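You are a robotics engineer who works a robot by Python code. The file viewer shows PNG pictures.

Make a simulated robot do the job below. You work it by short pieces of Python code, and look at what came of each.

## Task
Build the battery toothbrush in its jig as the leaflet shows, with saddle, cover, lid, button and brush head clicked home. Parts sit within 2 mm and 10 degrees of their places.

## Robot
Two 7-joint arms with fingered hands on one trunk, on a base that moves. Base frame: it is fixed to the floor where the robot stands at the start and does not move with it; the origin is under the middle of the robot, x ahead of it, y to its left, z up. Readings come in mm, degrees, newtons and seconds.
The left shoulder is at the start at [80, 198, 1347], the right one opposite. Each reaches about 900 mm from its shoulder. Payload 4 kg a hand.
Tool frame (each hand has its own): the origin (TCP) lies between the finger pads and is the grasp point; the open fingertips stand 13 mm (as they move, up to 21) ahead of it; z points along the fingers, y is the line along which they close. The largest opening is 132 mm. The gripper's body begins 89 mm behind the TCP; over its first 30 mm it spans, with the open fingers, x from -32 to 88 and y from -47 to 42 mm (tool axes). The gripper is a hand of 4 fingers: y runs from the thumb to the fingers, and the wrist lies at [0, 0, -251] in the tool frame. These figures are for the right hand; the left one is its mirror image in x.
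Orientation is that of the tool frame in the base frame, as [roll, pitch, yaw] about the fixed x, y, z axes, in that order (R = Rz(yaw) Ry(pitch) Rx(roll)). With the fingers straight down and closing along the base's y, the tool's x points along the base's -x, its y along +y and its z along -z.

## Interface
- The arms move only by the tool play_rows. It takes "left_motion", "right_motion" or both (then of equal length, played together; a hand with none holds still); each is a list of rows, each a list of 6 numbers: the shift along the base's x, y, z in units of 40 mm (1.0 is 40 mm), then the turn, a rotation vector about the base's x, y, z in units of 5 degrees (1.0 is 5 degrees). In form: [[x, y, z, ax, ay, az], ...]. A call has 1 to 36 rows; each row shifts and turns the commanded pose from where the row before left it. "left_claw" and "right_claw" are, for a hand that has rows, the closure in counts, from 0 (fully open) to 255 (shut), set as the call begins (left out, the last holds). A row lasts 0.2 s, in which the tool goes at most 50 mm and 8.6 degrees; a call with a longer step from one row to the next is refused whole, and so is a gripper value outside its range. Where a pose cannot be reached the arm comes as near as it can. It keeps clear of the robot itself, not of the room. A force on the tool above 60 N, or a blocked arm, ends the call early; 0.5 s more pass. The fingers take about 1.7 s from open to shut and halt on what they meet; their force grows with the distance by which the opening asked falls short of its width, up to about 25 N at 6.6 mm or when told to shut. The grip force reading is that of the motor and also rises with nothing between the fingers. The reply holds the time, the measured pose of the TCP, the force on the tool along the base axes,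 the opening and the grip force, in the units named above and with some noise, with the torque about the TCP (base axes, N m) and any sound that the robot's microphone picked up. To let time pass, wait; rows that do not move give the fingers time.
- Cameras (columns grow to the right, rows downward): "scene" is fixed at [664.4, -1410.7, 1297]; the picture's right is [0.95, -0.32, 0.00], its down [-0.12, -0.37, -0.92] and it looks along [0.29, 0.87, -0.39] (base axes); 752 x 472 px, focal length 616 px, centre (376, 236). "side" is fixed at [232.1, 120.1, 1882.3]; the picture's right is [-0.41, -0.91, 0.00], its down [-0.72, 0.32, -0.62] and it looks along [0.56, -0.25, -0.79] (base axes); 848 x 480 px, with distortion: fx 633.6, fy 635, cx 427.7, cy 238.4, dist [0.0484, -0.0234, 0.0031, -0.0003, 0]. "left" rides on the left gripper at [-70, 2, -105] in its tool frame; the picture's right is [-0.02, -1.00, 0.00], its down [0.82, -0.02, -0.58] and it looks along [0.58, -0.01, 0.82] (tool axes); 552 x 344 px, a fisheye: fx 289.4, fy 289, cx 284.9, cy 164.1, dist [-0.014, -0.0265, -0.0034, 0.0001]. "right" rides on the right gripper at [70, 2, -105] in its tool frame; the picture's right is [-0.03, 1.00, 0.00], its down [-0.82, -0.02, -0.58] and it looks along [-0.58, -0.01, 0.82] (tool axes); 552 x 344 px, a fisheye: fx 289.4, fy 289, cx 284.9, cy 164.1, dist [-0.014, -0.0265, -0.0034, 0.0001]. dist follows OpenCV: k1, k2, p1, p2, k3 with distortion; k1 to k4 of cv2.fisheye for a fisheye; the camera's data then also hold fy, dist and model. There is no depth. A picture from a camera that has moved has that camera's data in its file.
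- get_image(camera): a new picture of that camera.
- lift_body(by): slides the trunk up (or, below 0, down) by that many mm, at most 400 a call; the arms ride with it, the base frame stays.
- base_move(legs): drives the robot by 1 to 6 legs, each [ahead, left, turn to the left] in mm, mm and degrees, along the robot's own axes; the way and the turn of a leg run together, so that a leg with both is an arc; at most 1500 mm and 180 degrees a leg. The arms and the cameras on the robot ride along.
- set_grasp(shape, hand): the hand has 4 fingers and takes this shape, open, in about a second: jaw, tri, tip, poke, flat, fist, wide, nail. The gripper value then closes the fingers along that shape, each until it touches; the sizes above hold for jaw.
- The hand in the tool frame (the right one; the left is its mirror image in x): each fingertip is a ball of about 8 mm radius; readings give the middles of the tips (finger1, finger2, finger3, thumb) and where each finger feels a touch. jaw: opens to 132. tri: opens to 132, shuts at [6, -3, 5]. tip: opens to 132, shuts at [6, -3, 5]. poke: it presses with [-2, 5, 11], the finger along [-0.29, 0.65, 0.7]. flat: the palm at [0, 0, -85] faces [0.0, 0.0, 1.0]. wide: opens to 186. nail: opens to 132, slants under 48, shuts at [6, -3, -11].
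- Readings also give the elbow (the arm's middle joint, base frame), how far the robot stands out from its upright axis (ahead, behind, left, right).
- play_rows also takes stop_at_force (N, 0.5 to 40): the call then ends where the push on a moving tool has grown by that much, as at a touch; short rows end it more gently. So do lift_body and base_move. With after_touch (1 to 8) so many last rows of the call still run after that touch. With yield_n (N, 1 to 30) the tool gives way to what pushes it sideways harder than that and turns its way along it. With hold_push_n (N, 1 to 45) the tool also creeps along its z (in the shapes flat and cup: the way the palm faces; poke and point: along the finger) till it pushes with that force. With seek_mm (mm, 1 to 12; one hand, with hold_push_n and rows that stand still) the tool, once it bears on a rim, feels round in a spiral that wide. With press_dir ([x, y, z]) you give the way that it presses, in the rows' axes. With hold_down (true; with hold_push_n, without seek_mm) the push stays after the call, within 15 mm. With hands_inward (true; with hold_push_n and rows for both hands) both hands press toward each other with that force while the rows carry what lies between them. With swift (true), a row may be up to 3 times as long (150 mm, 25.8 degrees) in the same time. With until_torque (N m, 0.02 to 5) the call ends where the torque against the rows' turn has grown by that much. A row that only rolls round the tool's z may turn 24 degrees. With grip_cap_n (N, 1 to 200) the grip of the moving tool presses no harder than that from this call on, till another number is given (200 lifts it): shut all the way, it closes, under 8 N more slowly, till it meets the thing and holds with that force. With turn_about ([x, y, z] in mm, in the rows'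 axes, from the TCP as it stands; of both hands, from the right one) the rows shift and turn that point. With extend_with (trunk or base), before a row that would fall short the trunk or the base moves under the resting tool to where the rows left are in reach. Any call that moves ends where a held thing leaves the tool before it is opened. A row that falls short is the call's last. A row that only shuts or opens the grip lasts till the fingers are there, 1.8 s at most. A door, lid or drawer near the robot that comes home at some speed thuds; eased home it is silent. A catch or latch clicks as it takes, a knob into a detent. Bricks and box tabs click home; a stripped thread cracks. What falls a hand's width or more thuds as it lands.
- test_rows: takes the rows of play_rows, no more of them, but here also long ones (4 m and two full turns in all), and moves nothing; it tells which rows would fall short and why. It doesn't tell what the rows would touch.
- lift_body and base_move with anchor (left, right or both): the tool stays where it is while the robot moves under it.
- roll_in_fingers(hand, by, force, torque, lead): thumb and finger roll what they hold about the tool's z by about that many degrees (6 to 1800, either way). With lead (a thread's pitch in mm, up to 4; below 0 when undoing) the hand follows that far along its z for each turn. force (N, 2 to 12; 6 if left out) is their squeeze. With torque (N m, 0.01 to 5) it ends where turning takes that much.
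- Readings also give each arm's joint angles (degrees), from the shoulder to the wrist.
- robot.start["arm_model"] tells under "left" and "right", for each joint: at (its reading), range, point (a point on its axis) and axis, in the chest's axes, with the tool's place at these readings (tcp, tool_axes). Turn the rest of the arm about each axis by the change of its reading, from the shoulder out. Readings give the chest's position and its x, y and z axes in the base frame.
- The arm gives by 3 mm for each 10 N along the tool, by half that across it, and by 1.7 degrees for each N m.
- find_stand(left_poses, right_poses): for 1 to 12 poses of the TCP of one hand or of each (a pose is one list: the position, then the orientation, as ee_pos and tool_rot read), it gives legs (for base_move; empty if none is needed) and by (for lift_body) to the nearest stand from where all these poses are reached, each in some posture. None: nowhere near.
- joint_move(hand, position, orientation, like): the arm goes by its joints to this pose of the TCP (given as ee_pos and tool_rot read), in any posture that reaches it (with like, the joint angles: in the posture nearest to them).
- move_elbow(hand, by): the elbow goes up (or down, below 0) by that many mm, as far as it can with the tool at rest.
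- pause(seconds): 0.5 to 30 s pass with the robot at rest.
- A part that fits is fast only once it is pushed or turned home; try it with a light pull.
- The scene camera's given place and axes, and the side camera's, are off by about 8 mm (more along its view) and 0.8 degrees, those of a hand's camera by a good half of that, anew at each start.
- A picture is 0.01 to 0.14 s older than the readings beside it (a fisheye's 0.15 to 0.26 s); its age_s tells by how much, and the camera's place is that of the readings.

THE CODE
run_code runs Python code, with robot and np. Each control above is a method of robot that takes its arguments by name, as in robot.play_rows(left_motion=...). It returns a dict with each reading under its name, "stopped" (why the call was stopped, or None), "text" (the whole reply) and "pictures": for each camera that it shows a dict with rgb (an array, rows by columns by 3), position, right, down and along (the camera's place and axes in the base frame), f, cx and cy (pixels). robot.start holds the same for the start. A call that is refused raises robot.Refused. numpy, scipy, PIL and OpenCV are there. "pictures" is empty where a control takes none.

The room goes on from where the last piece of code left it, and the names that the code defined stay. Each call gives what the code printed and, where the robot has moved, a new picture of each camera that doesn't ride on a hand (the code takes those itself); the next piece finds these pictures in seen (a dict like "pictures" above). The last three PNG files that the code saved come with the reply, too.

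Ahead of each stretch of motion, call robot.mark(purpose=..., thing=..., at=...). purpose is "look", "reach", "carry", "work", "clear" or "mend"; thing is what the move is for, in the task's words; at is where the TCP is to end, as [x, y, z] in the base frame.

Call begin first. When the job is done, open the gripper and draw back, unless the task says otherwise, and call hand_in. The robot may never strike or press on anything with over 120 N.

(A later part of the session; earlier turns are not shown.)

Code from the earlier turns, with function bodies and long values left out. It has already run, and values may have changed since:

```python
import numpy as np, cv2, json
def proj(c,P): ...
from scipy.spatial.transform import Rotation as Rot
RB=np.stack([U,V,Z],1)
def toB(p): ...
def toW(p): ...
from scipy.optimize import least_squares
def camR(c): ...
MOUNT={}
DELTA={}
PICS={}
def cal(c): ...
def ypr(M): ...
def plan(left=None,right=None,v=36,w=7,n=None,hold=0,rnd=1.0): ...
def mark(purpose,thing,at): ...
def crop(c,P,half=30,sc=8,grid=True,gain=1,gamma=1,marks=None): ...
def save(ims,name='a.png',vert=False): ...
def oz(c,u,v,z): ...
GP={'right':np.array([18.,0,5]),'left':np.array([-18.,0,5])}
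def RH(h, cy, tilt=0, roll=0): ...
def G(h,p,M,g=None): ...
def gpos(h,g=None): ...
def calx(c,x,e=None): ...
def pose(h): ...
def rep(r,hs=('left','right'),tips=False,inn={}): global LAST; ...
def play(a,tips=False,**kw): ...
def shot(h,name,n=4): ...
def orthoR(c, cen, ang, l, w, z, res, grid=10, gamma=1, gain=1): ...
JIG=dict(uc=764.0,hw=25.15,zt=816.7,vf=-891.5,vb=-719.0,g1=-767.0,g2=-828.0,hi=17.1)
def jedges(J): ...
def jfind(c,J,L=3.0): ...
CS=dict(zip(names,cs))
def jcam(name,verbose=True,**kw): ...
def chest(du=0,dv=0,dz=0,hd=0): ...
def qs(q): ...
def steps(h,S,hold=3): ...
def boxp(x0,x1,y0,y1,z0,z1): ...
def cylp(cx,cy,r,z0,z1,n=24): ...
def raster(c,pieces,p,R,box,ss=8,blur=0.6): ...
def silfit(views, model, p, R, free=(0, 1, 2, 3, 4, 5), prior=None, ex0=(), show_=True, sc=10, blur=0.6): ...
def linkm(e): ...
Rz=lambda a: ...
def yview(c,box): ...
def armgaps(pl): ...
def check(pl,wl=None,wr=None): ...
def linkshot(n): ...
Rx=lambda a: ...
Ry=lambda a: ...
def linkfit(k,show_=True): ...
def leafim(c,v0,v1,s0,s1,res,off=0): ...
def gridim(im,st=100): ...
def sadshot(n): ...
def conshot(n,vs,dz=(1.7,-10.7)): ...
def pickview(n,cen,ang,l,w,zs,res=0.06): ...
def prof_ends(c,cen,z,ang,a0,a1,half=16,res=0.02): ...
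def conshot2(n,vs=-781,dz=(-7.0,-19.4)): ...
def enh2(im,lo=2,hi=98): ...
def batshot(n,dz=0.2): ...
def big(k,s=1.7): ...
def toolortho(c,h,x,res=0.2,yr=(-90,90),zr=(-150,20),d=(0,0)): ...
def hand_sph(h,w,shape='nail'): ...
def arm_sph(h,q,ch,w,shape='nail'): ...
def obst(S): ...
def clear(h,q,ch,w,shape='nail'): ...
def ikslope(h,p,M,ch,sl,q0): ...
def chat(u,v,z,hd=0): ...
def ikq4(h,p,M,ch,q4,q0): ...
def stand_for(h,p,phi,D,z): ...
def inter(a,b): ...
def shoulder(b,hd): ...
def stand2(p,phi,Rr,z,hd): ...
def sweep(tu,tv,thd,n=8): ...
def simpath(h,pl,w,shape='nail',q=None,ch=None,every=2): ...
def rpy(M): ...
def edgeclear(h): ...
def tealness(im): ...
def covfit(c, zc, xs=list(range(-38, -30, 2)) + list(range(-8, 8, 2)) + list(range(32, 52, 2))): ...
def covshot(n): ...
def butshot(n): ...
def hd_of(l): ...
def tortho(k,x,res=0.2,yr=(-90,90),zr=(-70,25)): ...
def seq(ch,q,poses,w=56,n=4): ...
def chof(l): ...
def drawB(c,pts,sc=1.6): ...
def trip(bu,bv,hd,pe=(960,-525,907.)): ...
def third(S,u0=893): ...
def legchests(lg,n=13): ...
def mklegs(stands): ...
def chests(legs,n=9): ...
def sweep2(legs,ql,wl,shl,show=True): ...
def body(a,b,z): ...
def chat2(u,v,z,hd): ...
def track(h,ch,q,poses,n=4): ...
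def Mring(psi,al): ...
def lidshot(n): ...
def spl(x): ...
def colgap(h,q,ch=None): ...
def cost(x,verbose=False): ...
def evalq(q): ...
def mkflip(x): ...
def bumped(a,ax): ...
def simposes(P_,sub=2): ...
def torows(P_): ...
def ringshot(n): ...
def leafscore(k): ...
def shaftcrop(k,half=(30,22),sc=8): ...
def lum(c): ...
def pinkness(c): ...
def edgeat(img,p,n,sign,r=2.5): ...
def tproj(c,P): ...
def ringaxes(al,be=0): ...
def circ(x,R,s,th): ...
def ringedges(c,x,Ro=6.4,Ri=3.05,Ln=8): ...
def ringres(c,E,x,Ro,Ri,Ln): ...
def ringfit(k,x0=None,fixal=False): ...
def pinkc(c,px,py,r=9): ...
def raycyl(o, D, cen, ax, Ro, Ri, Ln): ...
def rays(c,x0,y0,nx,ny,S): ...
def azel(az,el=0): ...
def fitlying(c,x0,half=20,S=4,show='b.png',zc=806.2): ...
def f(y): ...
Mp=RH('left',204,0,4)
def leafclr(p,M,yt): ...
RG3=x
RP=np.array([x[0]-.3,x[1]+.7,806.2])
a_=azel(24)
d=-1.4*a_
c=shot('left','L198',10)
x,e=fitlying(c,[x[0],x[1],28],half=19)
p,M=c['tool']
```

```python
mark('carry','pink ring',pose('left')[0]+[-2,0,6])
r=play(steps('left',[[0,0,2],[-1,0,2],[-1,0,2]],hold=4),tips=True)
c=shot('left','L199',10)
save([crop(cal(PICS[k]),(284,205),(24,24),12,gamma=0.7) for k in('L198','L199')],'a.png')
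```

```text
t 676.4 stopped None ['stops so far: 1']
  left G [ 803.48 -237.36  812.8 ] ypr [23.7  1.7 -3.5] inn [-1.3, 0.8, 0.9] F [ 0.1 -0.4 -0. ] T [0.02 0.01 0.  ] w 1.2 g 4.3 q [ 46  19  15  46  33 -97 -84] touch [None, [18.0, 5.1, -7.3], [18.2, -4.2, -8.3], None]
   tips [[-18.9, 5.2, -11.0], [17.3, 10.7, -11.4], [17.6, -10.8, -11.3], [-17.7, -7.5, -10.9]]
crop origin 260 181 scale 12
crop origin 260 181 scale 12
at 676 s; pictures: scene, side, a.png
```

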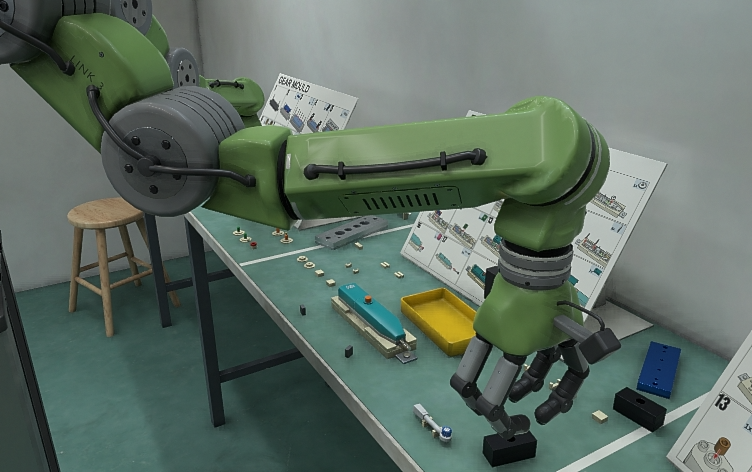

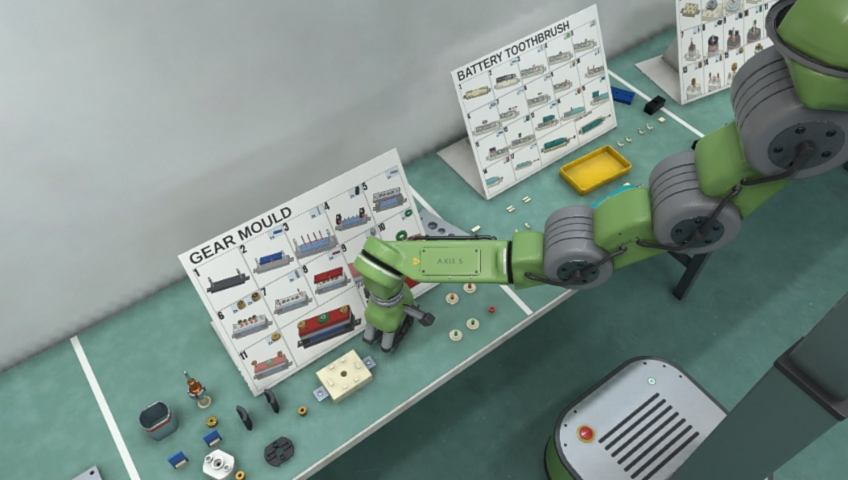

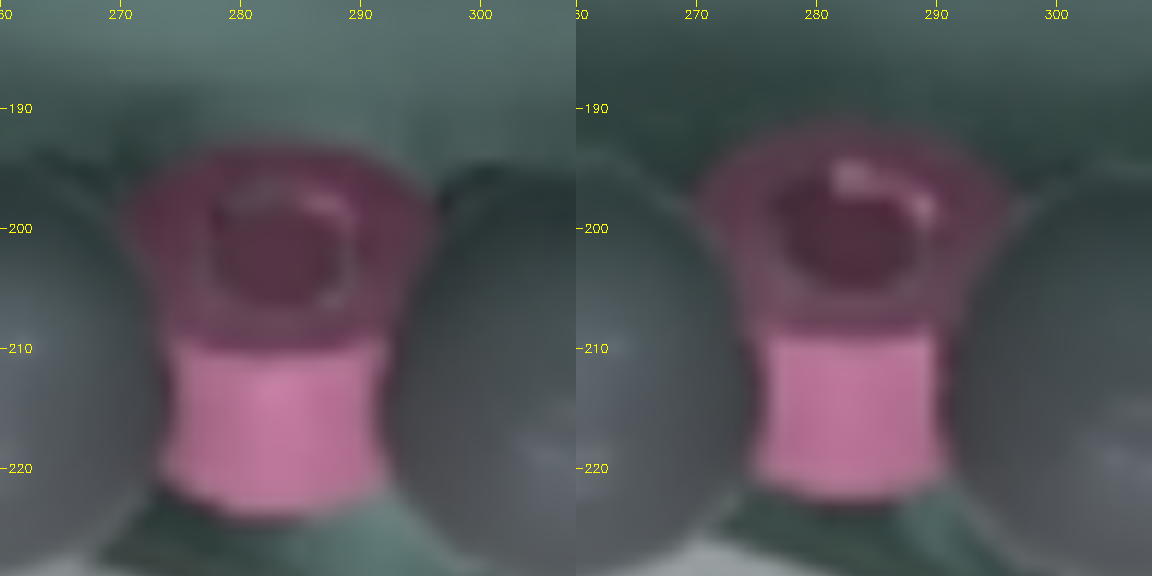

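```python
r=rep(robot.pause(seconds=2),('left',),True)
c=shot('left','L200',10)
save([crop(cal(PICS[k]),(284,205),(24,24),12,gamma=0.7) for k in('L199','L200')],'a.png')
RC=np.array([17.3,-0.35,-7.0]);GP['left']=RC;Mv=RH('left',270)
WL=[G('left',(797,-240,835),RH('left',204,0,3)),G('left',(780,-300,865),RH('left',208)),G('left',(768,-600,880),RH('left',242)),G('left',(765,-800,880),RH('left',264)),G('left',(764.6,-900,866),Mv),G('left',(764.6,-930,848),Mv),G('left',(764.6,-930,836),Mv)]
pl=plan(left=WL,v=28,w=5,hold=3);check(pl,wl=10)
q=simpath('left',pl,10,every=3)
Q,e=track('left',chest(),q,[WL[-1],G('left',(764.6,-920,820.5),Mv),G('left',(764.6,-891,820.5),Mv)]);print(e,qs(Q[4]),qs(Q[-1]))
```

```text
t 678.4 stopped None ['stops so far: 1']
  left G [ 803.48 -237.36  812.8 ] ypr [23.7  1.7 -3.5] inn None F [-0.   0.1 -0.1] T [-0.   -0.01  0.01] w 1.2 g 5.2 q [ 46  19  15  46  33 -97 -84] touch [None, [18.5, 5.2, -7.5], [19.6, -4.4, -7.9], None]
   tips [[-18.9, 5.2, -11.0], [17.3, 10.7, -11.4], [17.6, -10.8, -11.3], [-17.7, -7.5, -10.9]]
crop origin 260 181 scale 12
crop origin 260 181 scale 12
32 rows; every row is in reach
 hands 116 arms (226, ' -50   17   28   36   29  -97   79', '  40  -34   66   66  139  121  -82')
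  left tray 11.4 leaf 17
0 [ 786. -246.  810.]   46   18   17   47   34  -99  -82 0.0 {'arm_gm': 127, 'arm_tb': 414, 'arm_wall': 315, 'h_gm': 16, 'h_gus': 161, 'h_wall': 311, 'zmin': 1013}
3 [ 768. -299.  852.]   41   -1   30   64   38 -114  -66 0.0 {'arm_gm': 158, 'arm_tb': 384, 'arm_wall': 327, 'h_gm': 49, 'h_gus': 162, 'h_wall': 324, 'zmin': 1038}
6 [ 764. -381.  862.]   32  -14   37   73   40 -118  -46 0.0 {'arm_gm': 166, 'arm_tb': 337, 'arm_wall': 330, 'h_gm': 55, 'h_gus': 179, 'h_wall': 324, 'zmin': 1037}
9 [ 763. -464.  866.]   19  -23   42   78   40 -119  -24 0.0 {'arm_gm': 181, 'arm_tb': 298, 'arm_wall': 332, 'h_gm': 93, 'h_gus': 219, 'h_wall': 321, 'zmin': 1039}
12 [ 761. -548.  870.]    5  -29   45   80   40 -119    0 0.0 {'arm_gm': 222, 'arm_tb': 277, 'arm_wall': 333, 'h_gm': 157, 'h_gus': 277, 'h_wall': 319, 'zmin': 1043}
15 [ 761. -631.  873.]  -11  -30   48   77   40 -118   24 0.0 {'arm_gm': 279, 'arm_tb': 274, 'arm_wall': 334, 'h_gm': 160, 'h_gus': 344, 'h_wall': 318, 'zmin': 1047}
18 [ 762. -715.  873.]  -25  -25   50   71   39 -117   47 0.0 {'arm_gm': 343, 'arm_tb': 273, 'arm_wall': 332, 'h_gm': 159, 'h_gus': 415, 'h_wall': 316, 'zmin': 1050}
21 [ 763. -798.  873.]  -36  -16   49   61   38 -115   66 0.0 {'arm_gm': 402, 'arm_tb': 272, 'arm_wall': 331, 'h_gm': 159, 'h_gus': 490, 'h_wall': 316, 'zmin': 1055}
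24 [ 764. -881.  864.]  -45   -2   43   49   35 -110   78 0.0 {'arm_gm': 430, 'arm_tb': 267, 'arm_wall': 330, 'h_gm': 155, 'h_gus': 566, 'h_wall': 316, 'zmin': 1060}
27 [ 765. -944.  834.]  -50   15   30   37   30  -98   80 0.0 {'arm_gm': 454, 'arm_tb': 251, 'arm_wall': 329, 'h_gm': 142, 'h_gus': 623, 'h_wall': 316, 'zmin': 1037}
30 [ 765. -947.  829.]  -50   17   28   36   29  -97   79 0.0 {'arm_gm': 455, 'arm_tb': 249, 'arm_wall': 329, 'h_gm': 139, 'h_gus': 626, 'h_wall': 316, 'zmin': 1032}
31 [ 765. -947.  829.]  -50   17   28   36   29  -97   79 0.0 {'arm_gm': 455, 'arm_tb': 249, 'arm_wall': 329, 'h_gm': 139, 'h_gus': 626, 'h_wall': 316, 'zmin': 1032}
1.764455091224899e-05  -50   16   26   36   28  -94   78  -47    9   31   41   29  -97   76
at 678 s; pictures: scene, side, a.png
```

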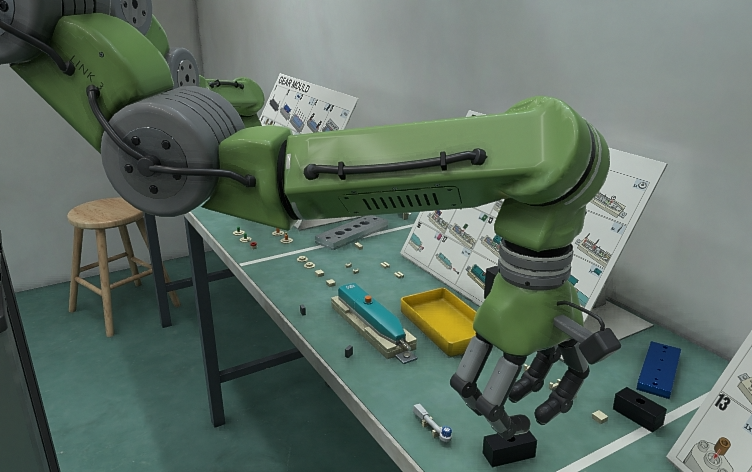

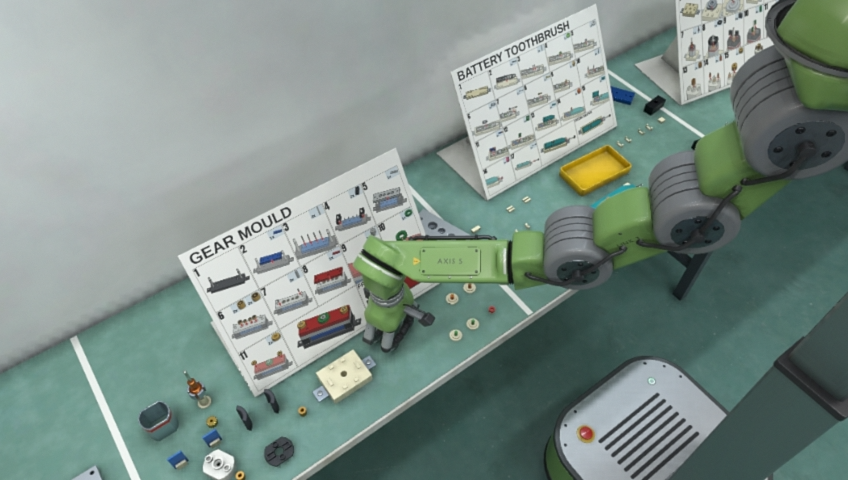

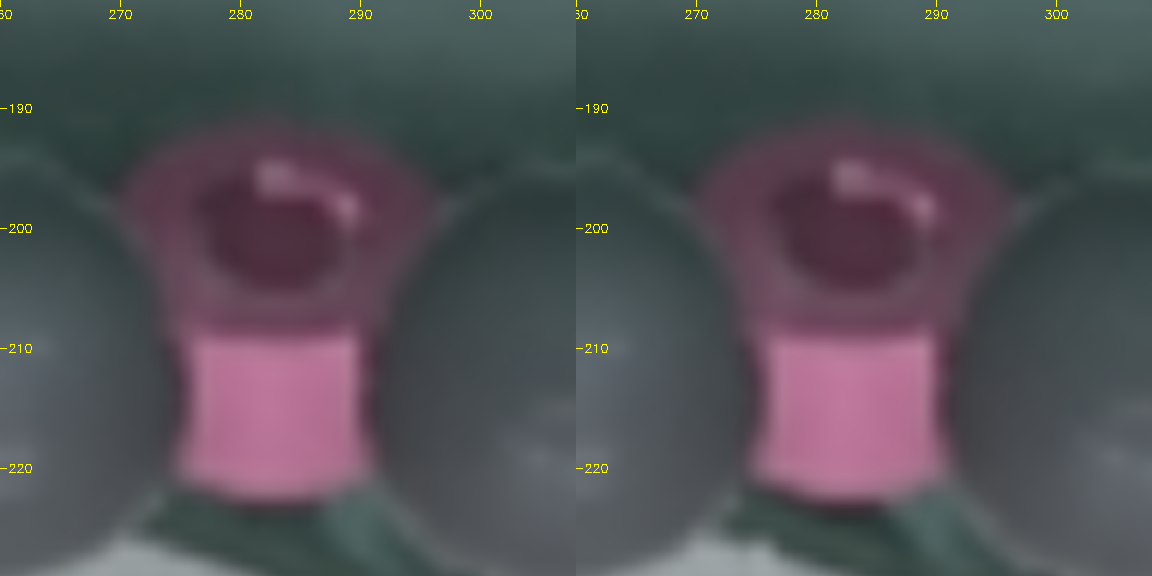

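```python
mark('carry','pink ring',(764.6,-947,829))
r=play(pl,tips=True)
c=shot('left','L201',12)
c3=jcam('L193');c1=jcam('L201')
save([big('L201',2)],'a.png')
save([crop(cal(PICS['L200']),(284,205),(24,30),10,gamma=0.7),crop(cal(PICS['L201']),(284,205),(24,30),10,gamma=0.7),orthoR(c3,(764.6,-900),90,(-30,30),(-20,20),822.4,0.1,grid=5,gamma=0.8)],'b.png')
print(c1['tool'][0]+c1['tool'][1]@RC,ypr(c1['tool'][1]))
save([orthoR(c3,(800,-900),90,(-60,60),(-50,50),830,0.2,grid=10,gamma=0.8)],'c.png')
```

```text
t 685.6 stopped None ['stops so far: 1']
  left G [ 763.38 -928.55  834.53] ypr [90.   0.3  0.3] inn [-1.3, 1.6, -1.7] F [-0.  -0.1 -0.2] T [-0.04  0.05 -0.01] w 1.1 g 5.2 q [-50  16  31  32  28 -94  78] touch [None, [17.5, 4.9, -5.7], [19.2, -4.8, -7.6], None]
   tips [[-18.9, 5.2, -11.0], [17.3, 10.7, -11.4], [17.6, -10.8, -11.3], [-17.7, -7.5, -10.9]]
L193 n 46 rms 0.26 dp [-0.12 -0.67 -0.31] dr [ 0.13  0.18 -0.07]
L201 n 67 rms 0.33 dp [-0.16 -4.53 -0.21] dr [ 0.61 -0.09 -0.02]
L201 n 61 rms 0.39 dp [ 0.08 -4.11  1.9 ] dr [ 0. -0. -0.]
crop origin 260 175 scale 10
crop origin 260 175 scale 10
[ 763.46 -932.67  836.43] [89.98  0.28  0.33]
at 686 s; pictures: scene, side, a.png, b.png, c.png
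```

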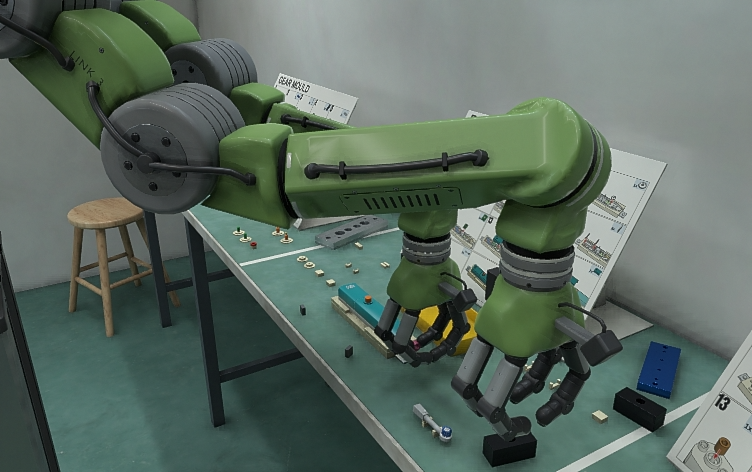

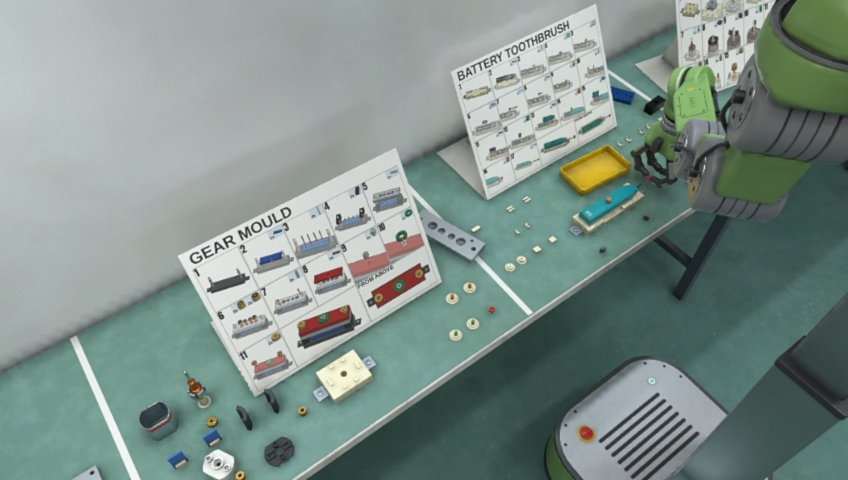

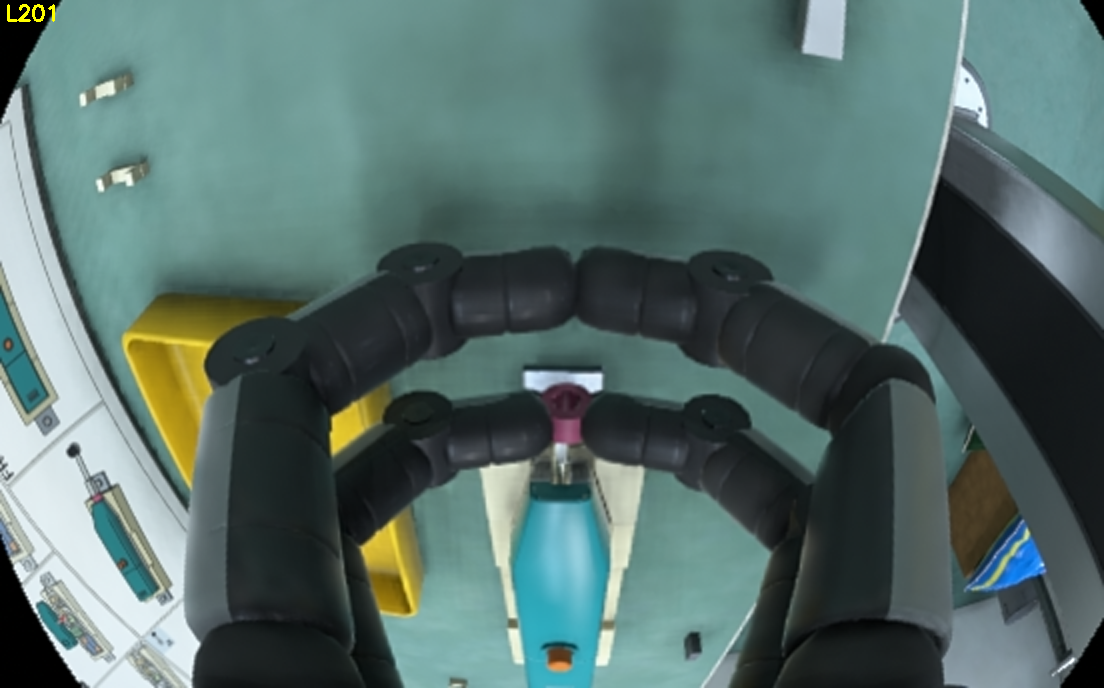

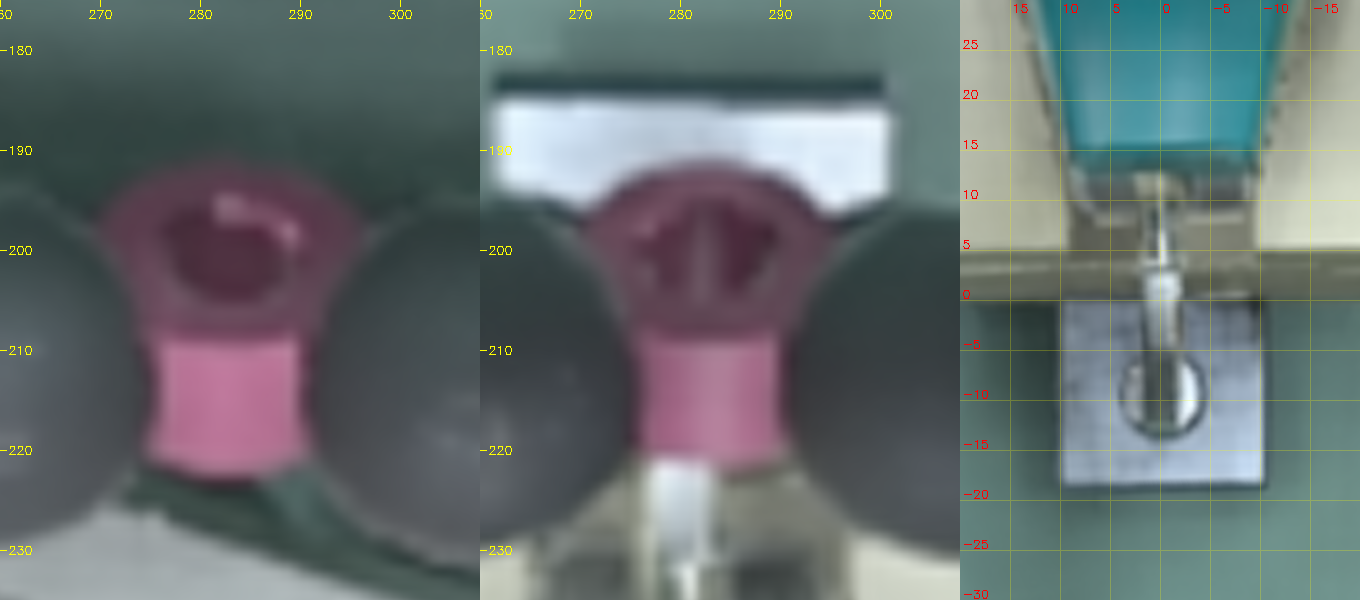

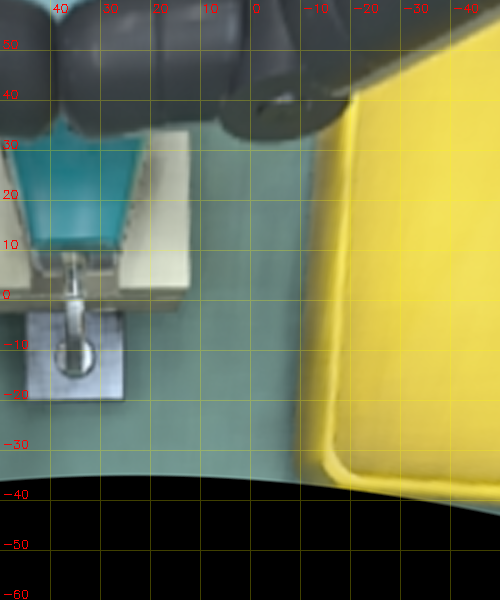

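```python
c=cal(PICS['L201']);print('raw-vs-est',(toB(PICS['L201']['raw'][0])-toB(PICS['L201']['position'])).round(2),PICS['L201']['psd'])
P=jedges(JIG)[0]
save([crop(c,(280,255),(60,80),7,gamma=0.8,marks=[(P,(255,0,0))])],'a.png')
save([crop(c3,(285,75),(60,55),8,gamma=0.8,marks=[(P,(255,0,0))])],'b.png')
```

```text
raw-vs-est [-0.65  0.87 -0.33] [0. 0. 0.]
crop origin 220 175 scale 7
crop origin 225 20 scale 8
at 686 s; pictures: a.png, b.png
```

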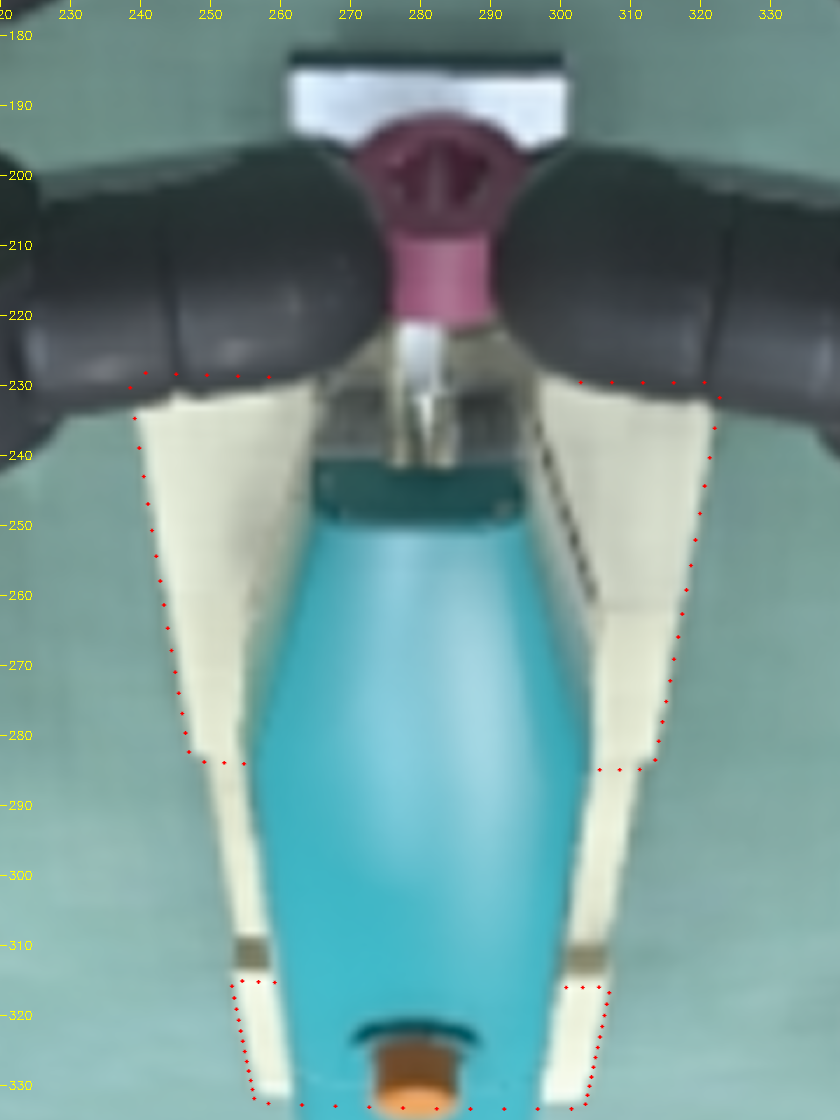

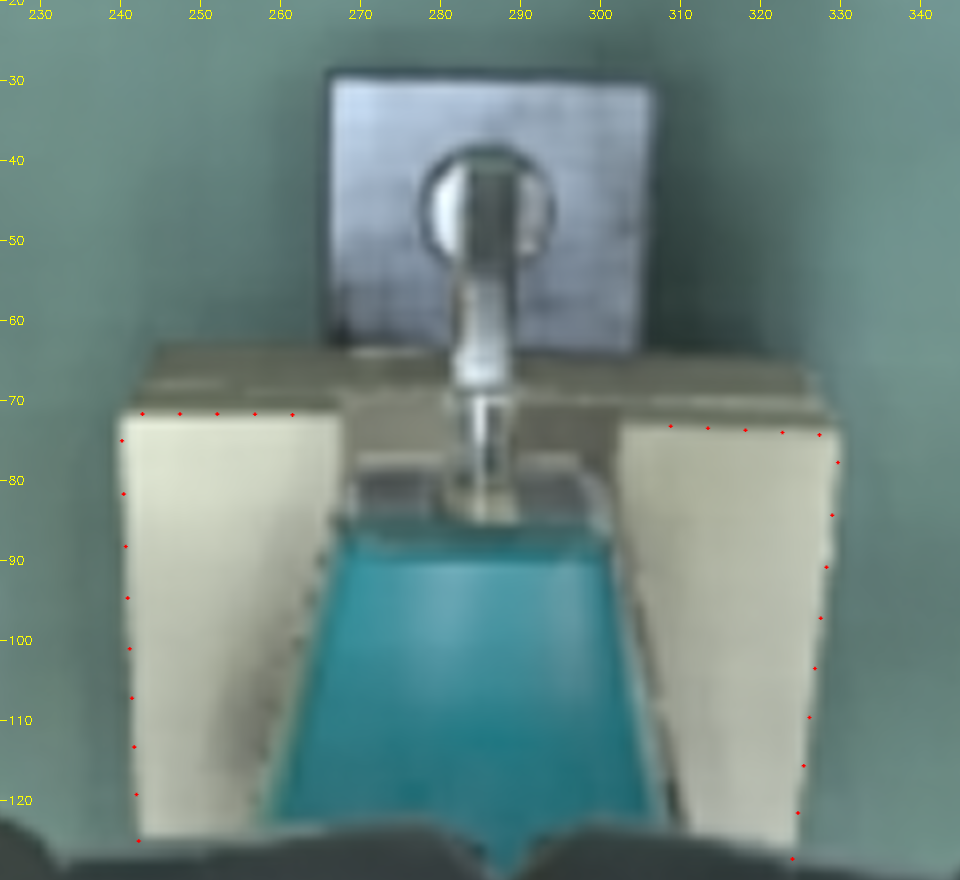

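```python
cR=jcam('R125')
save([crop(c3,np.array([764.6,-902,821.]),(22,34),12,gamma=0.8),crop(cR,np.array([764.6,-902,821.]),(15,20),20,gamma=0.8)],'a.png')
# hand mask for the left camera with this grip: pixels alike in L200 and L201 and dark
def handmask(k1,k2,thr=95):
    a=lum(PICS[k1]);b=lum(PICS[k2]);m=(np.maximum(a,b)<thr)&(np.abs(a-b)<35)
    return cv2.dilate(cv2.morphologyEx(m.astype(np.uint8),cv2.MORPH_CLOSE,np.ones((5,5))),np.ones((7,7)))>0
HM=handmask('L200','L201');HM[188:226,266:300]=True
im=PICS['L201']['rgb'].copy();im[HM]=im[HM]*0.5+np.array([120,0,0]);save([cv2.resize(im,None,fx=2,fy=2)],'b.png')
```

```text
R125 n 63 rms 0.16 dp [-0.11  2.83 -0.8 ] dr [-0.03  0.06  0.02]
R125 n 63 rms 0.17 dp [-0.43  2.78 -0.95] dr [-0.  0.  0.]
crop origin 264 25 scale 12
crop origin 277 159 scale 20
at 686 s; pictures: a.png, b.png
```

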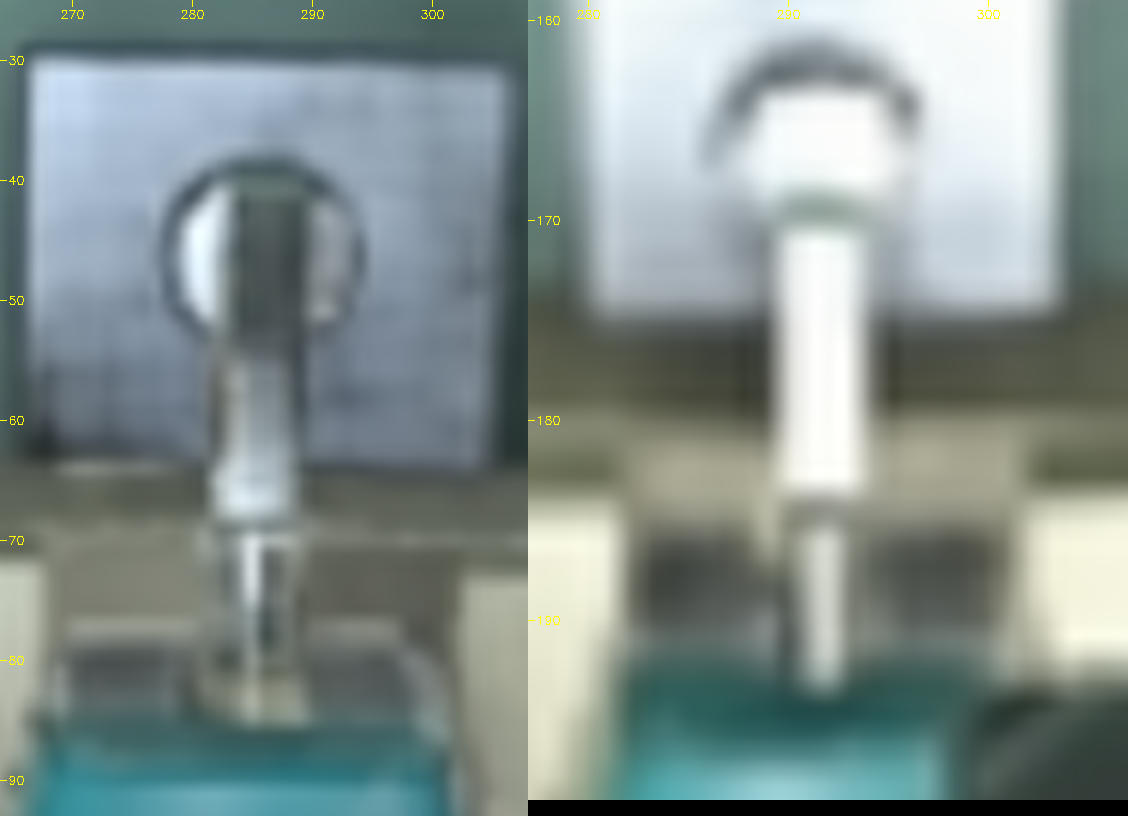

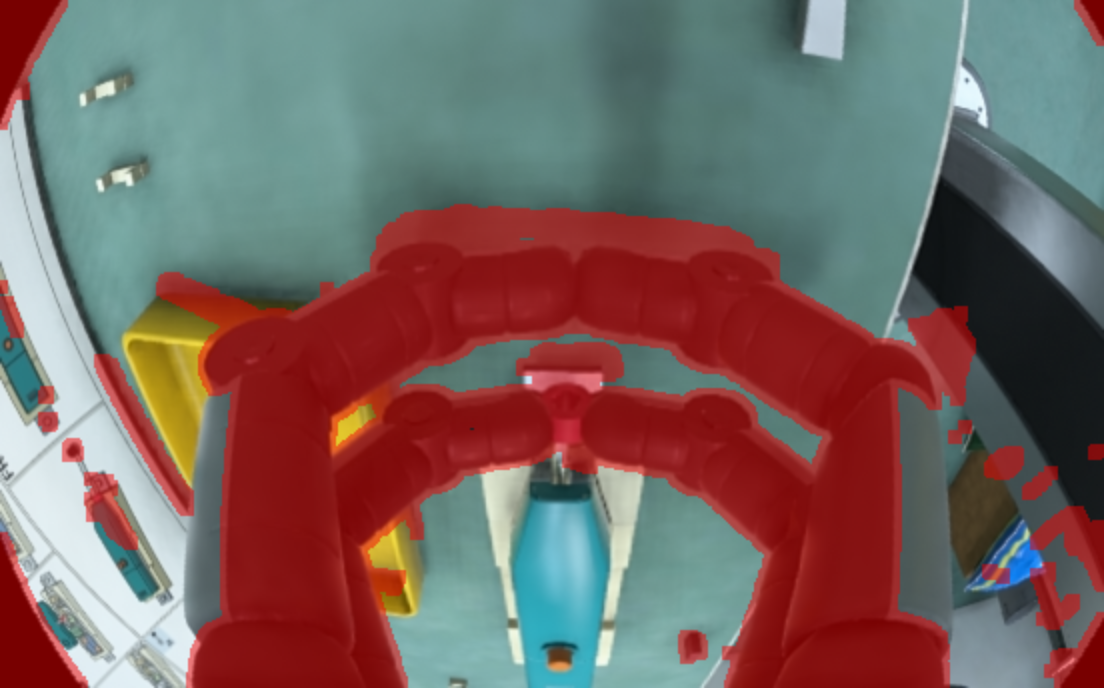

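```python
def prof(k,x,y0,y1,w=1):
    Y=lum(PICS[k]);return [(y,int(Y[y,x-w:x+w+1].mean())) for y in range(y0,y1)]
print(prof('L193',286,36,45));print(prof('L193',285,63,73));print(prof('R125',291,165,174,1));print(prof('R125',291,180,189));print(prof('L201',280,225,236))
```

```text
[(36, 143), (37, 138), (38, 104), (39, 70), (40, 83), (41, 90), (42, 74), (43, 71), (44, 67)]
[(63, 171), (64, 185), (65, 182), (66, 206), (67, 210), (68, 160), (69, 124), (70, 174), (71, 160), (72, 149)]
[(165, 247), (166, 250), (167, 247), (168, 228), (169, 159), (170, 154), (171, 224), (172, 235), (173, 237)]
[(180, 232), (181, 236), (182, 239), (183, 232), (184, 149), (185, 126), (186, 162), (187, 160), (188, 148)]
[(225, 189), (226, 180), (227, 170), (228, 158), (229, 141), (230, 131), (231, 141), (232, 170), (233, 153), (234, 137), (235, 124)]
at 686 s; pictures: none, as the robot has not moved
```

```python
XF=dict(vt=-921.,zt=802.5,ut=764.6,wt=11.5,vn=-887.,zn=829.,us=764.6,vtip=-912.5,vs=-896.5,zf=822.4)
def xedges(F):
    # (point, tangent, outward normal, sign of luminance change along the normal)
    E=[]
    for du in np.linspace(-9,9,9): E.append(([F['ut']+du,F['vt'],F['zt']],[1,0,0],[0,-1,0],-1))
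    for sg in(1,-1):
        for dv in (2,3.5,5,6.5): E.append(([F['ut']+sg*F['wt'],F['vt']+dv,F['zt']],[0,1,0],[sg,0,0],-1))
    for du in np.linspace(-5,5,6): E.append(([F['us']+du,F['vn'],F['zn']],[1,0,0],[0,-1,0],-1))
    return [np.array([e[i] for e in E],float) for i in range(4)]
def masked(k,q):
    if PICS[k].get('nomask'): return np.zeros(len(q),bool)
    x,y=q[:,0],q[:,1];lo=231+np.clip(np.abs(x-283)-25,0,40)*0.2+2.5
    far=(y>192)&(y<lo);near=(y>118)&(y<172)
    return far|near
def xfind(k,c,F,L):
    P,T,N,S=xedges(F);q=proj(c,toW(P));tq=proj(c,toW(P+.5*T))-q;tq/=np.linalg.norm(tq,axis=1)[:,None];nq=np.stack([tq[:,1],-tq[:,0]],1);nq*=np.sign(((proj(c,toW(P+.5*N))-q)*nq).sum(1))[:,None]
    Y=lum(c);o=[];mk=masked(k,q)
    for i in range(len(P)):
        if mk[i] or not(6<q[i,0]<545 and 6<q[i,1]<337): continue
        try: e,g=edgeat(Y,q[i],nq[i],S[i],L+.5)
        except Exception: continue
        if g>10 and np.isfinite(e).all(): o.append((i,*e,*nq[i]))
    return np.array(o).reshape(-1,5)
def ba(names,F0,free,picks=(),sp=0.9,sr=0.12,Ls=(4,2,1.5),x0=None):
    nv=len(names);x=np.zeros(6*nv+len(free))
    if x0 is not None: x[:len(x0)]=x0
    def un(x):
        F=dict(F0)
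        for i,k in enumerate(free): F[k]+=x[6*nv+i]
        return F,[calx(PICS[k],DELTA[PICS[k]['cam']],x[6*i:6*i+6]) for i,k in enumerate(names)]
    for L in Ls:
        F,cs=un(x);ob=[]
        for k,c in zip(names,cs):
            b=jfind(c,JIG,min(L,2.5));b=b[~masked(k,b[:,1:3])];ob.append((b,xfind(k,c,F,L)))
        PJ=toW(jedges(JIG)[0])
        def f(x):
            F,cs=un(x);PX=toW(xedges(F)[0]);o=[]
            for c,(b,bx) in zip(cs,ob):
                for P,bb_ in((PJ,b),(PX,bx)):
                    if len(bb_): o.append(((proj(c,P[bb_[:,0].astype(int)])-bb_[:,1:3])*bb_[:,3:5]).sum(1)/0.25)
            for k,fn,ax,val,sd in picks: o.append([(proj(cs[names.index(k)],toW(fn(F)))[0][ax]-val)/sd])
            E=x[:6*nv].reshape(-1,6);spv=np.array([3 if k[0]=='R' else sp for k in names])[:,None];o+=[(E[:,:3]/spv).ravel(),(E[:,3:]/sr).ravel(),x[6*nv:]/3]
            return np.concatenate(o)
        o=least_squares(f,x,loss='soft_l1');x=o.x
    F,cs=un(x);C=np.sqrt(np.diag(np.linalg.inv(o.jac.T@o.jac)));n=0
    for i,k in enumerate(names):
        m=len(ob[i][0])+len(ob[i][1]);r=o.fun[n:n+m]*.25;n+=m;c=cs[i]
        p0,R0=MOUNT[c['cam']];Rc=camR(c)@Rot.from_rotvec(np.radians(DELTA[c['cam']][3:])).as_matrix().T;Mt=Rc@R0.T
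        c['tool']=(toB(c['position']-Rc@DELTA[c['cam']][:3]-Mt@p0),RB.T@Mt);CS[k]=c
        print(k,len(ob[i][0]),len(ob[i][1]),'rms %.2f'%np.sqrt(np.mean(r**2)),'dp',toB(x[6*i:6*i+3]).round(2),'dr',toB(x[6*i+3:6*i+6]).round(2),'sd',C[6*i:6*i+3].round(2))
    if len(picks): print('picks',o.fun[n:n+len(picks)].round(1))
    if free: print({k:(round(float(F[k]),2),round(float(C[6*nv+i]),2)) for i,k in enumerate(free)})
    return F
for k in('L193','R125'): PICS[k]['nomask']=True
print(oz(c3,286,29.7,802.5),oz(c3,266,35,802.5),oz(c3,306,35,802.5),oz(c3,285,89.7,829),oz(cal(PICS['L201']),280,250,829),oz(cal(PICS['L201']),280,185,802.5))
tipf=lambda F:[F['us'],F['vtip'],F['zf']];stepf=lambda F:[F['us'],F['vs'],F['zf']]
PK=[('L193',tipf,1,41.4,.3),('L193',stepf,1,67.9,.2),('R125',tipf,1,170.6,.15),('R125',stepf,1,183.65,.15),('L201',stepf,1,228.8,.7),('L193',tipf,0,286.3,.3),('L193',stepf,0,285.2,.3),('R125',tipf,0,291.6,.2)]
F1=ba(['L193','R125','L201'],XF,list(XF),PK,x0=np.r_[np.zeros(6),RB@np.array([-.4,2.8,-.9]),0,0,0])
```

```text
[ 764.82 -914.77  802.5 ] [ 776.21 -911.26  802.5 ] [ 753.2  -912.06  802.5 ] [ 764.53 -887.38  829.  ] [ 764.75 -887.7   829.  ] [ 765.35 -914.23  802.5 ]
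L193 46 6 rms 0.26 dp [ 0.01 -0.69 -0.28] dr [ 0.13  0.22 -0.07] sd [0.63 0.23 0.33]
R125 63 8 rms 0.27 dp [-0.22  2.97 -0.72] dr [-0.05  0.04  0.01] sd [0.46 0.31 0.74]
L201 59 6 rms 0.17 dp [ 0.02 -1.53  0.73] dr [ 0.27 -0.01 -0.02] sd [0.28 0.39 0.4 ]
picks [-0.1  0.2  0.1 -0.6  1.6 -0.4 -0.   0.5]
{'vt': (-922.56, 1.97), 'zt': (801.58, 2.82), 'ut': (764.6, 3.0), 'wt': (11.5, 3.0), 'vn': (-887.32, 0.22), 'zn': (829.72, 0.35), 'us': (764.77, 0.12), 'vtip': (-912.22, 0.23), 'vs': (-897.41, 0.22), 'zf': (822.44, 0.41)}
at 686 s; pictures: none, as the robot has not moved
```

```python
XF.update({k:F1[k] for k in('vn','zn','us','vtip','vs','zf')});XF.update(vt=-914.8,zt=803,ut=764.7,wt=11.4)
F1=ba(['L193','R125','L201'],XF,list(XF),PK,x0=np.r_[np.zeros(6),RB@np.array([-.4,2.8,-.9]),0,0,0])
def ringrows(k):
    c=PICS[k];Y=lum(c);K=pinkness(c);o=[]
    for img,y,sg in((K,191.5,1),(Y,208.7,1),(K,222.3,-1)):
        o.append(np.mean([edgeat(img,np.array([x,y]),np.array([0,1.]),sg,3)[0][1] for x in(281,282,283,284,285)]))
    xs=[np.mean([edgeat(K,np.array([x,y]),np.array([1.,0]),sg,3)[0][0] for y in(212,214,216,218)]) for x,sg in((275,1),(291,-1))]
    return np.round(o,2),np.round(xs,2)
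for k in('L198','L199','L200','L201'): print(k,ringrows(k))
def ringmodel(x,k='L201'):
    c=cal(PICS[k]);a,e1,e2=ringaxes(x[3]);P=x[:3];return tproj(c,np.array([P-3.9*a+6.2*e1,P-3.9*a-6.2*e1,P+3.9*a-6.2*e1,P])).round(2).T
print(ringmodel(np.array([17.31,-.36,-8.21,90])));print(ringmodel(np.array([17.31,-.36,-7.21,90])));print(ringmodel(np.array([17.31,-.36,-7.21,88])))
```

```text
L193 46 23 rms 0.24 dp [-0.14 -0.66 -0.34] dr [ 0.12  0.16 -0.06] sd [0.52 0.23 0.32]
R125 63 23 rms 0.21 dp [-0.22  2.9  -0.19] dr [-0.11  0.04  0.01] sd [0.45 0.3  0.72]
L201 59 20 rms 0.19 dp [-0.08 -1.26  0.77] dr [ 0.24 -0.01 -0.04] sd [0.27 0.28 0.36]
picks [-0.1  0.2  0.1 -0.6  1.2 -0.3 -0.   0.4]
{'vt': (-914.69, 0.15), 'zt': (803.93, 0.34), 'ut': (764.62, 0.06), 'wt': (11.26, 0.05), 'vn': (-887.43, 0.2), 'zn': (829.93, 0.29), 'us': (764.78, 0.11), 'vtip': (-912.22, 0.23), 'vs': (-897.41, 0.22), 'zf': (822.42, 0.41)}
L198 (array([192.68, 210.67, 223.7 ]), array([274.63, 291.22]))
L199 (array([191.53, 209.42, 222.41]), array([275.79, 290.04]))
L200 (array([191.58, 209.43, 222.43]), array([275.79, 290.03]))
L201 (array([191.2 , 209.31, 221.44]), array([276.18, 289.86]))
[[283.35 283.21 282.99 283.17]
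 [192.38 211.23 223.48 207.73]]
[[283.36 283.22 283.   283.18]
 [190.97 209.61 221.86 206.22]]
[[283.36 283.21 283.   283.18]
 [190.82 210.19 221.96 206.22]]
at 686 s; pictures: none, as the robot has not moved
```

```python
XF=F1;RC=np.array([17.3,-0.33,-7.35]);GP['left']=RC
def ringB(k):
    p,M=CS[k]['tool'];return p+M@RC
g=ringB('L201');print(g,ypr(CS['L201']['tool'][1]))
d=np.array([764.7,-920.5,820.7])-g;print(d)
mark('work','pink ring',(764.6,-908.5,813.2))
rv=np.degrees(Rot.from_matrix(Mv@CS['L201']['tool'][1].T).as_rotvec());print(rv)
r=play(steps('left',[[d[0]*.5,d[1]*.15,d[2]*.35],[d[0]*.5,d[1]*.2,d[2]*.3],[0,d[1]*.25,d[2]*.2],[0,d[1]*.2,d[2]*.1],[0,d[1]*.2,d[2]*.05]],hold=3),tips=True)
def look(k,n=12):
    c=shot('left',k,n);ba([k],XF,[]);c=CS[k];g=ringB(k);print('ring',g.round(2),'ypr',ypr(c['tool'][1]).round(2),ringrows(k))
    sh=np.array([[XF['us']+s*1.9,v,z] for s in(-1,1) for v,z in((XF['vtip'],XF['zf']),(XF['vtip'],XF['zf']-3.8),(XF['vs'],XF['zf']))])
    save([crop(c,(283,220),(24,36),12,gamma=0.7),crop(c,(283,220),(24,36),12,gamma=0.7,marks=[(sh,(255,0,0)),(g,(0,255,0))])],'a.png');return g
g=look('L202')
```

```text
[ 763.39 -929.42  836.04] [89.94  0.29  0.57]
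[  1.31   8.92 -15.34]
[-0.57  0.29  0.06]
t 687.3 stopped None ['stops so far: 1']
  left G [ 764.63 -919.69  820.32] ypr [90.   0.2  0.3] inn [-0.1, -0.1, 1.6] F [-0.1  0.3  0.2] T [-0.03  0.02  0.02] w 1.1 g 4.6 q [-50  16  29  32  27 -91  77] touch [None, [18.4, 4.4, -5.7], [18.9, -4.7, -8.2], None]
   tips [[-18.9, 5.2, -11.0], [17.3, 10.7, -11.4], [17.6, -10.8, -11.3], [-17.7, -7.5, -10.9]]
L202 61 17 rms 0.21 dp [0.54 0.4  1.03] dr [ 0.27  0.06 -0.02] sd [0.3  0.15 0.27]
ring [ 765.11 -918.84  821.79] ypr [89.97  0.19  0.61] (array([191.1 , 209.31, 221.31]), array([276.2 , 289.83]))
crop origin 259 184 scale 12
crop origin 259 184 scale 12
at 687 s; pictures: scene, side, a.png
```

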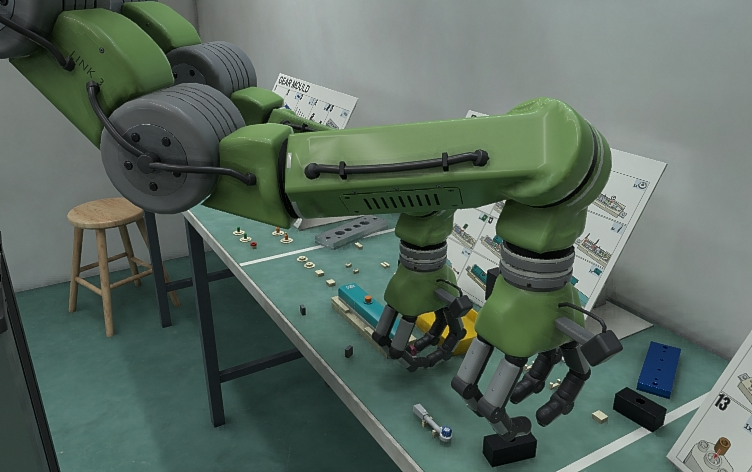

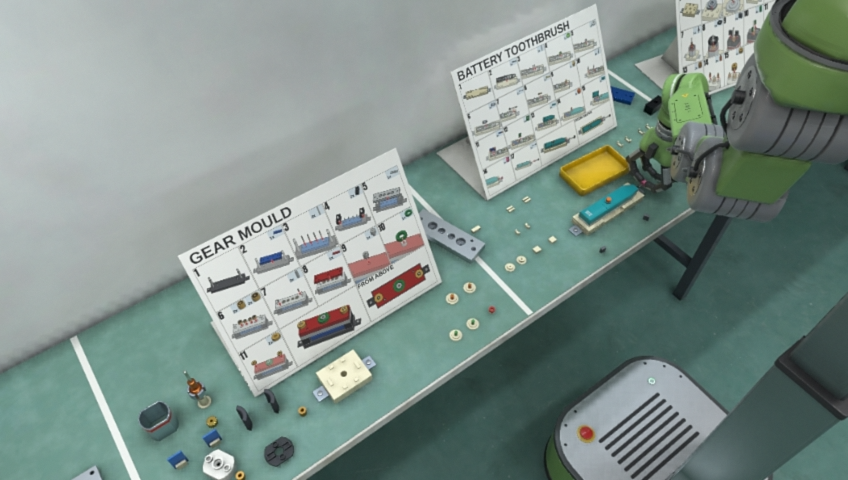

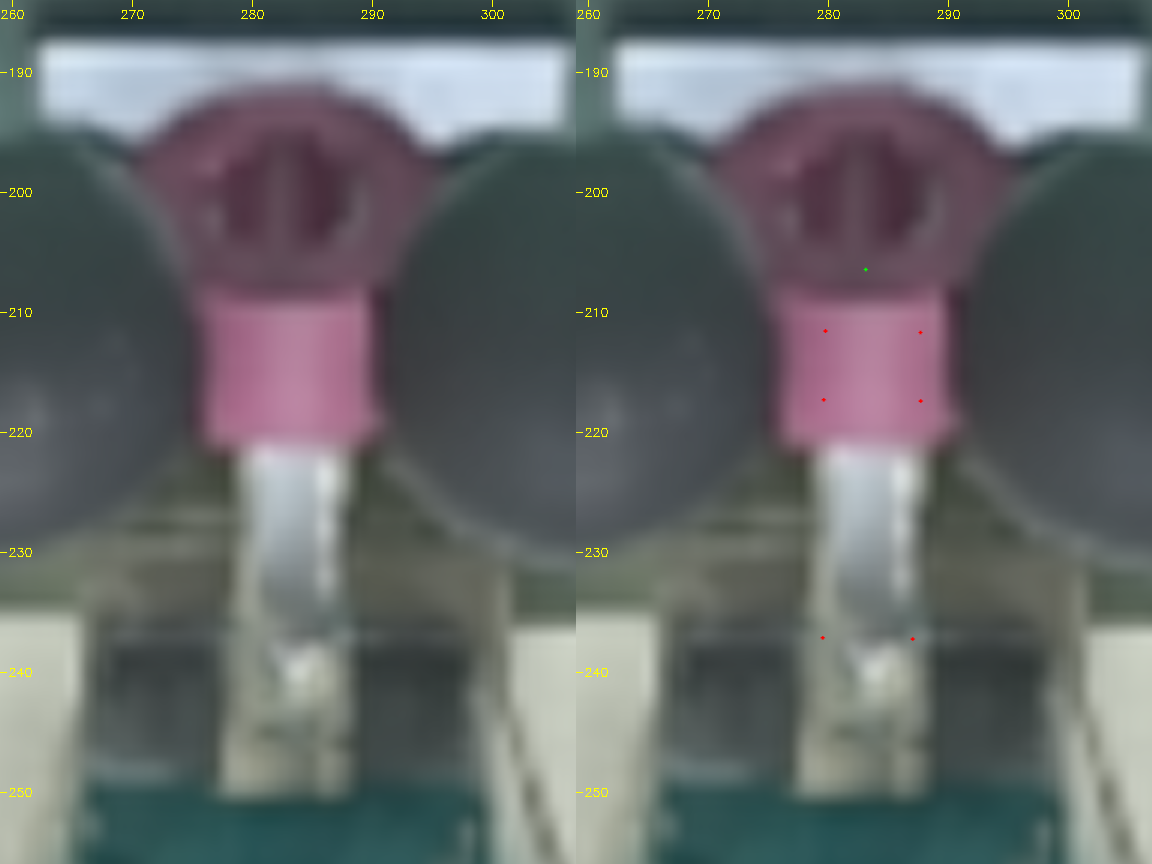

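```python
RC=np.array([17.8,-0.33,-6.8]);GP['left']=RC;print(ringB('L202'))
r=play(steps('left',[[-.25,0.2,-.6],[0,.6,0]],hold=3))
g=look('L203')
```

```text
[ 765.11 -918.34  821.24]
t 688.4 stopped None ['stops so far: 1']
  left G [ 764.38 -918.29  819.68] ypr [90.   0.3  0.3] inn [-0.0, 0.3, 1.5] F [ 0.2  0.1 -0.1] T [0.01 0.01 0.  ] w 1.1 g 5.0 q [-50  16  29  32  27 -91  77] touch [None, [17.6, 5.0, -6.3], [18.5, -4.8, -8.1], None]
L203 60 17 rms 0.18 dp [0.3  0.18 0.88] dr [ 0.17 -0.   -0.03] sd [0.23 0.13 0.24]
ring [ 764.73 -917.83  820.84] ypr [89.97  0.27  0.52] (array([191.17, 209.31, 221.34]), array([276.19, 289.83]))
crop origin 259 184 scale 12
crop origin 259 184 scale 12
at 688 s; pictures: scene, side, a.png
```

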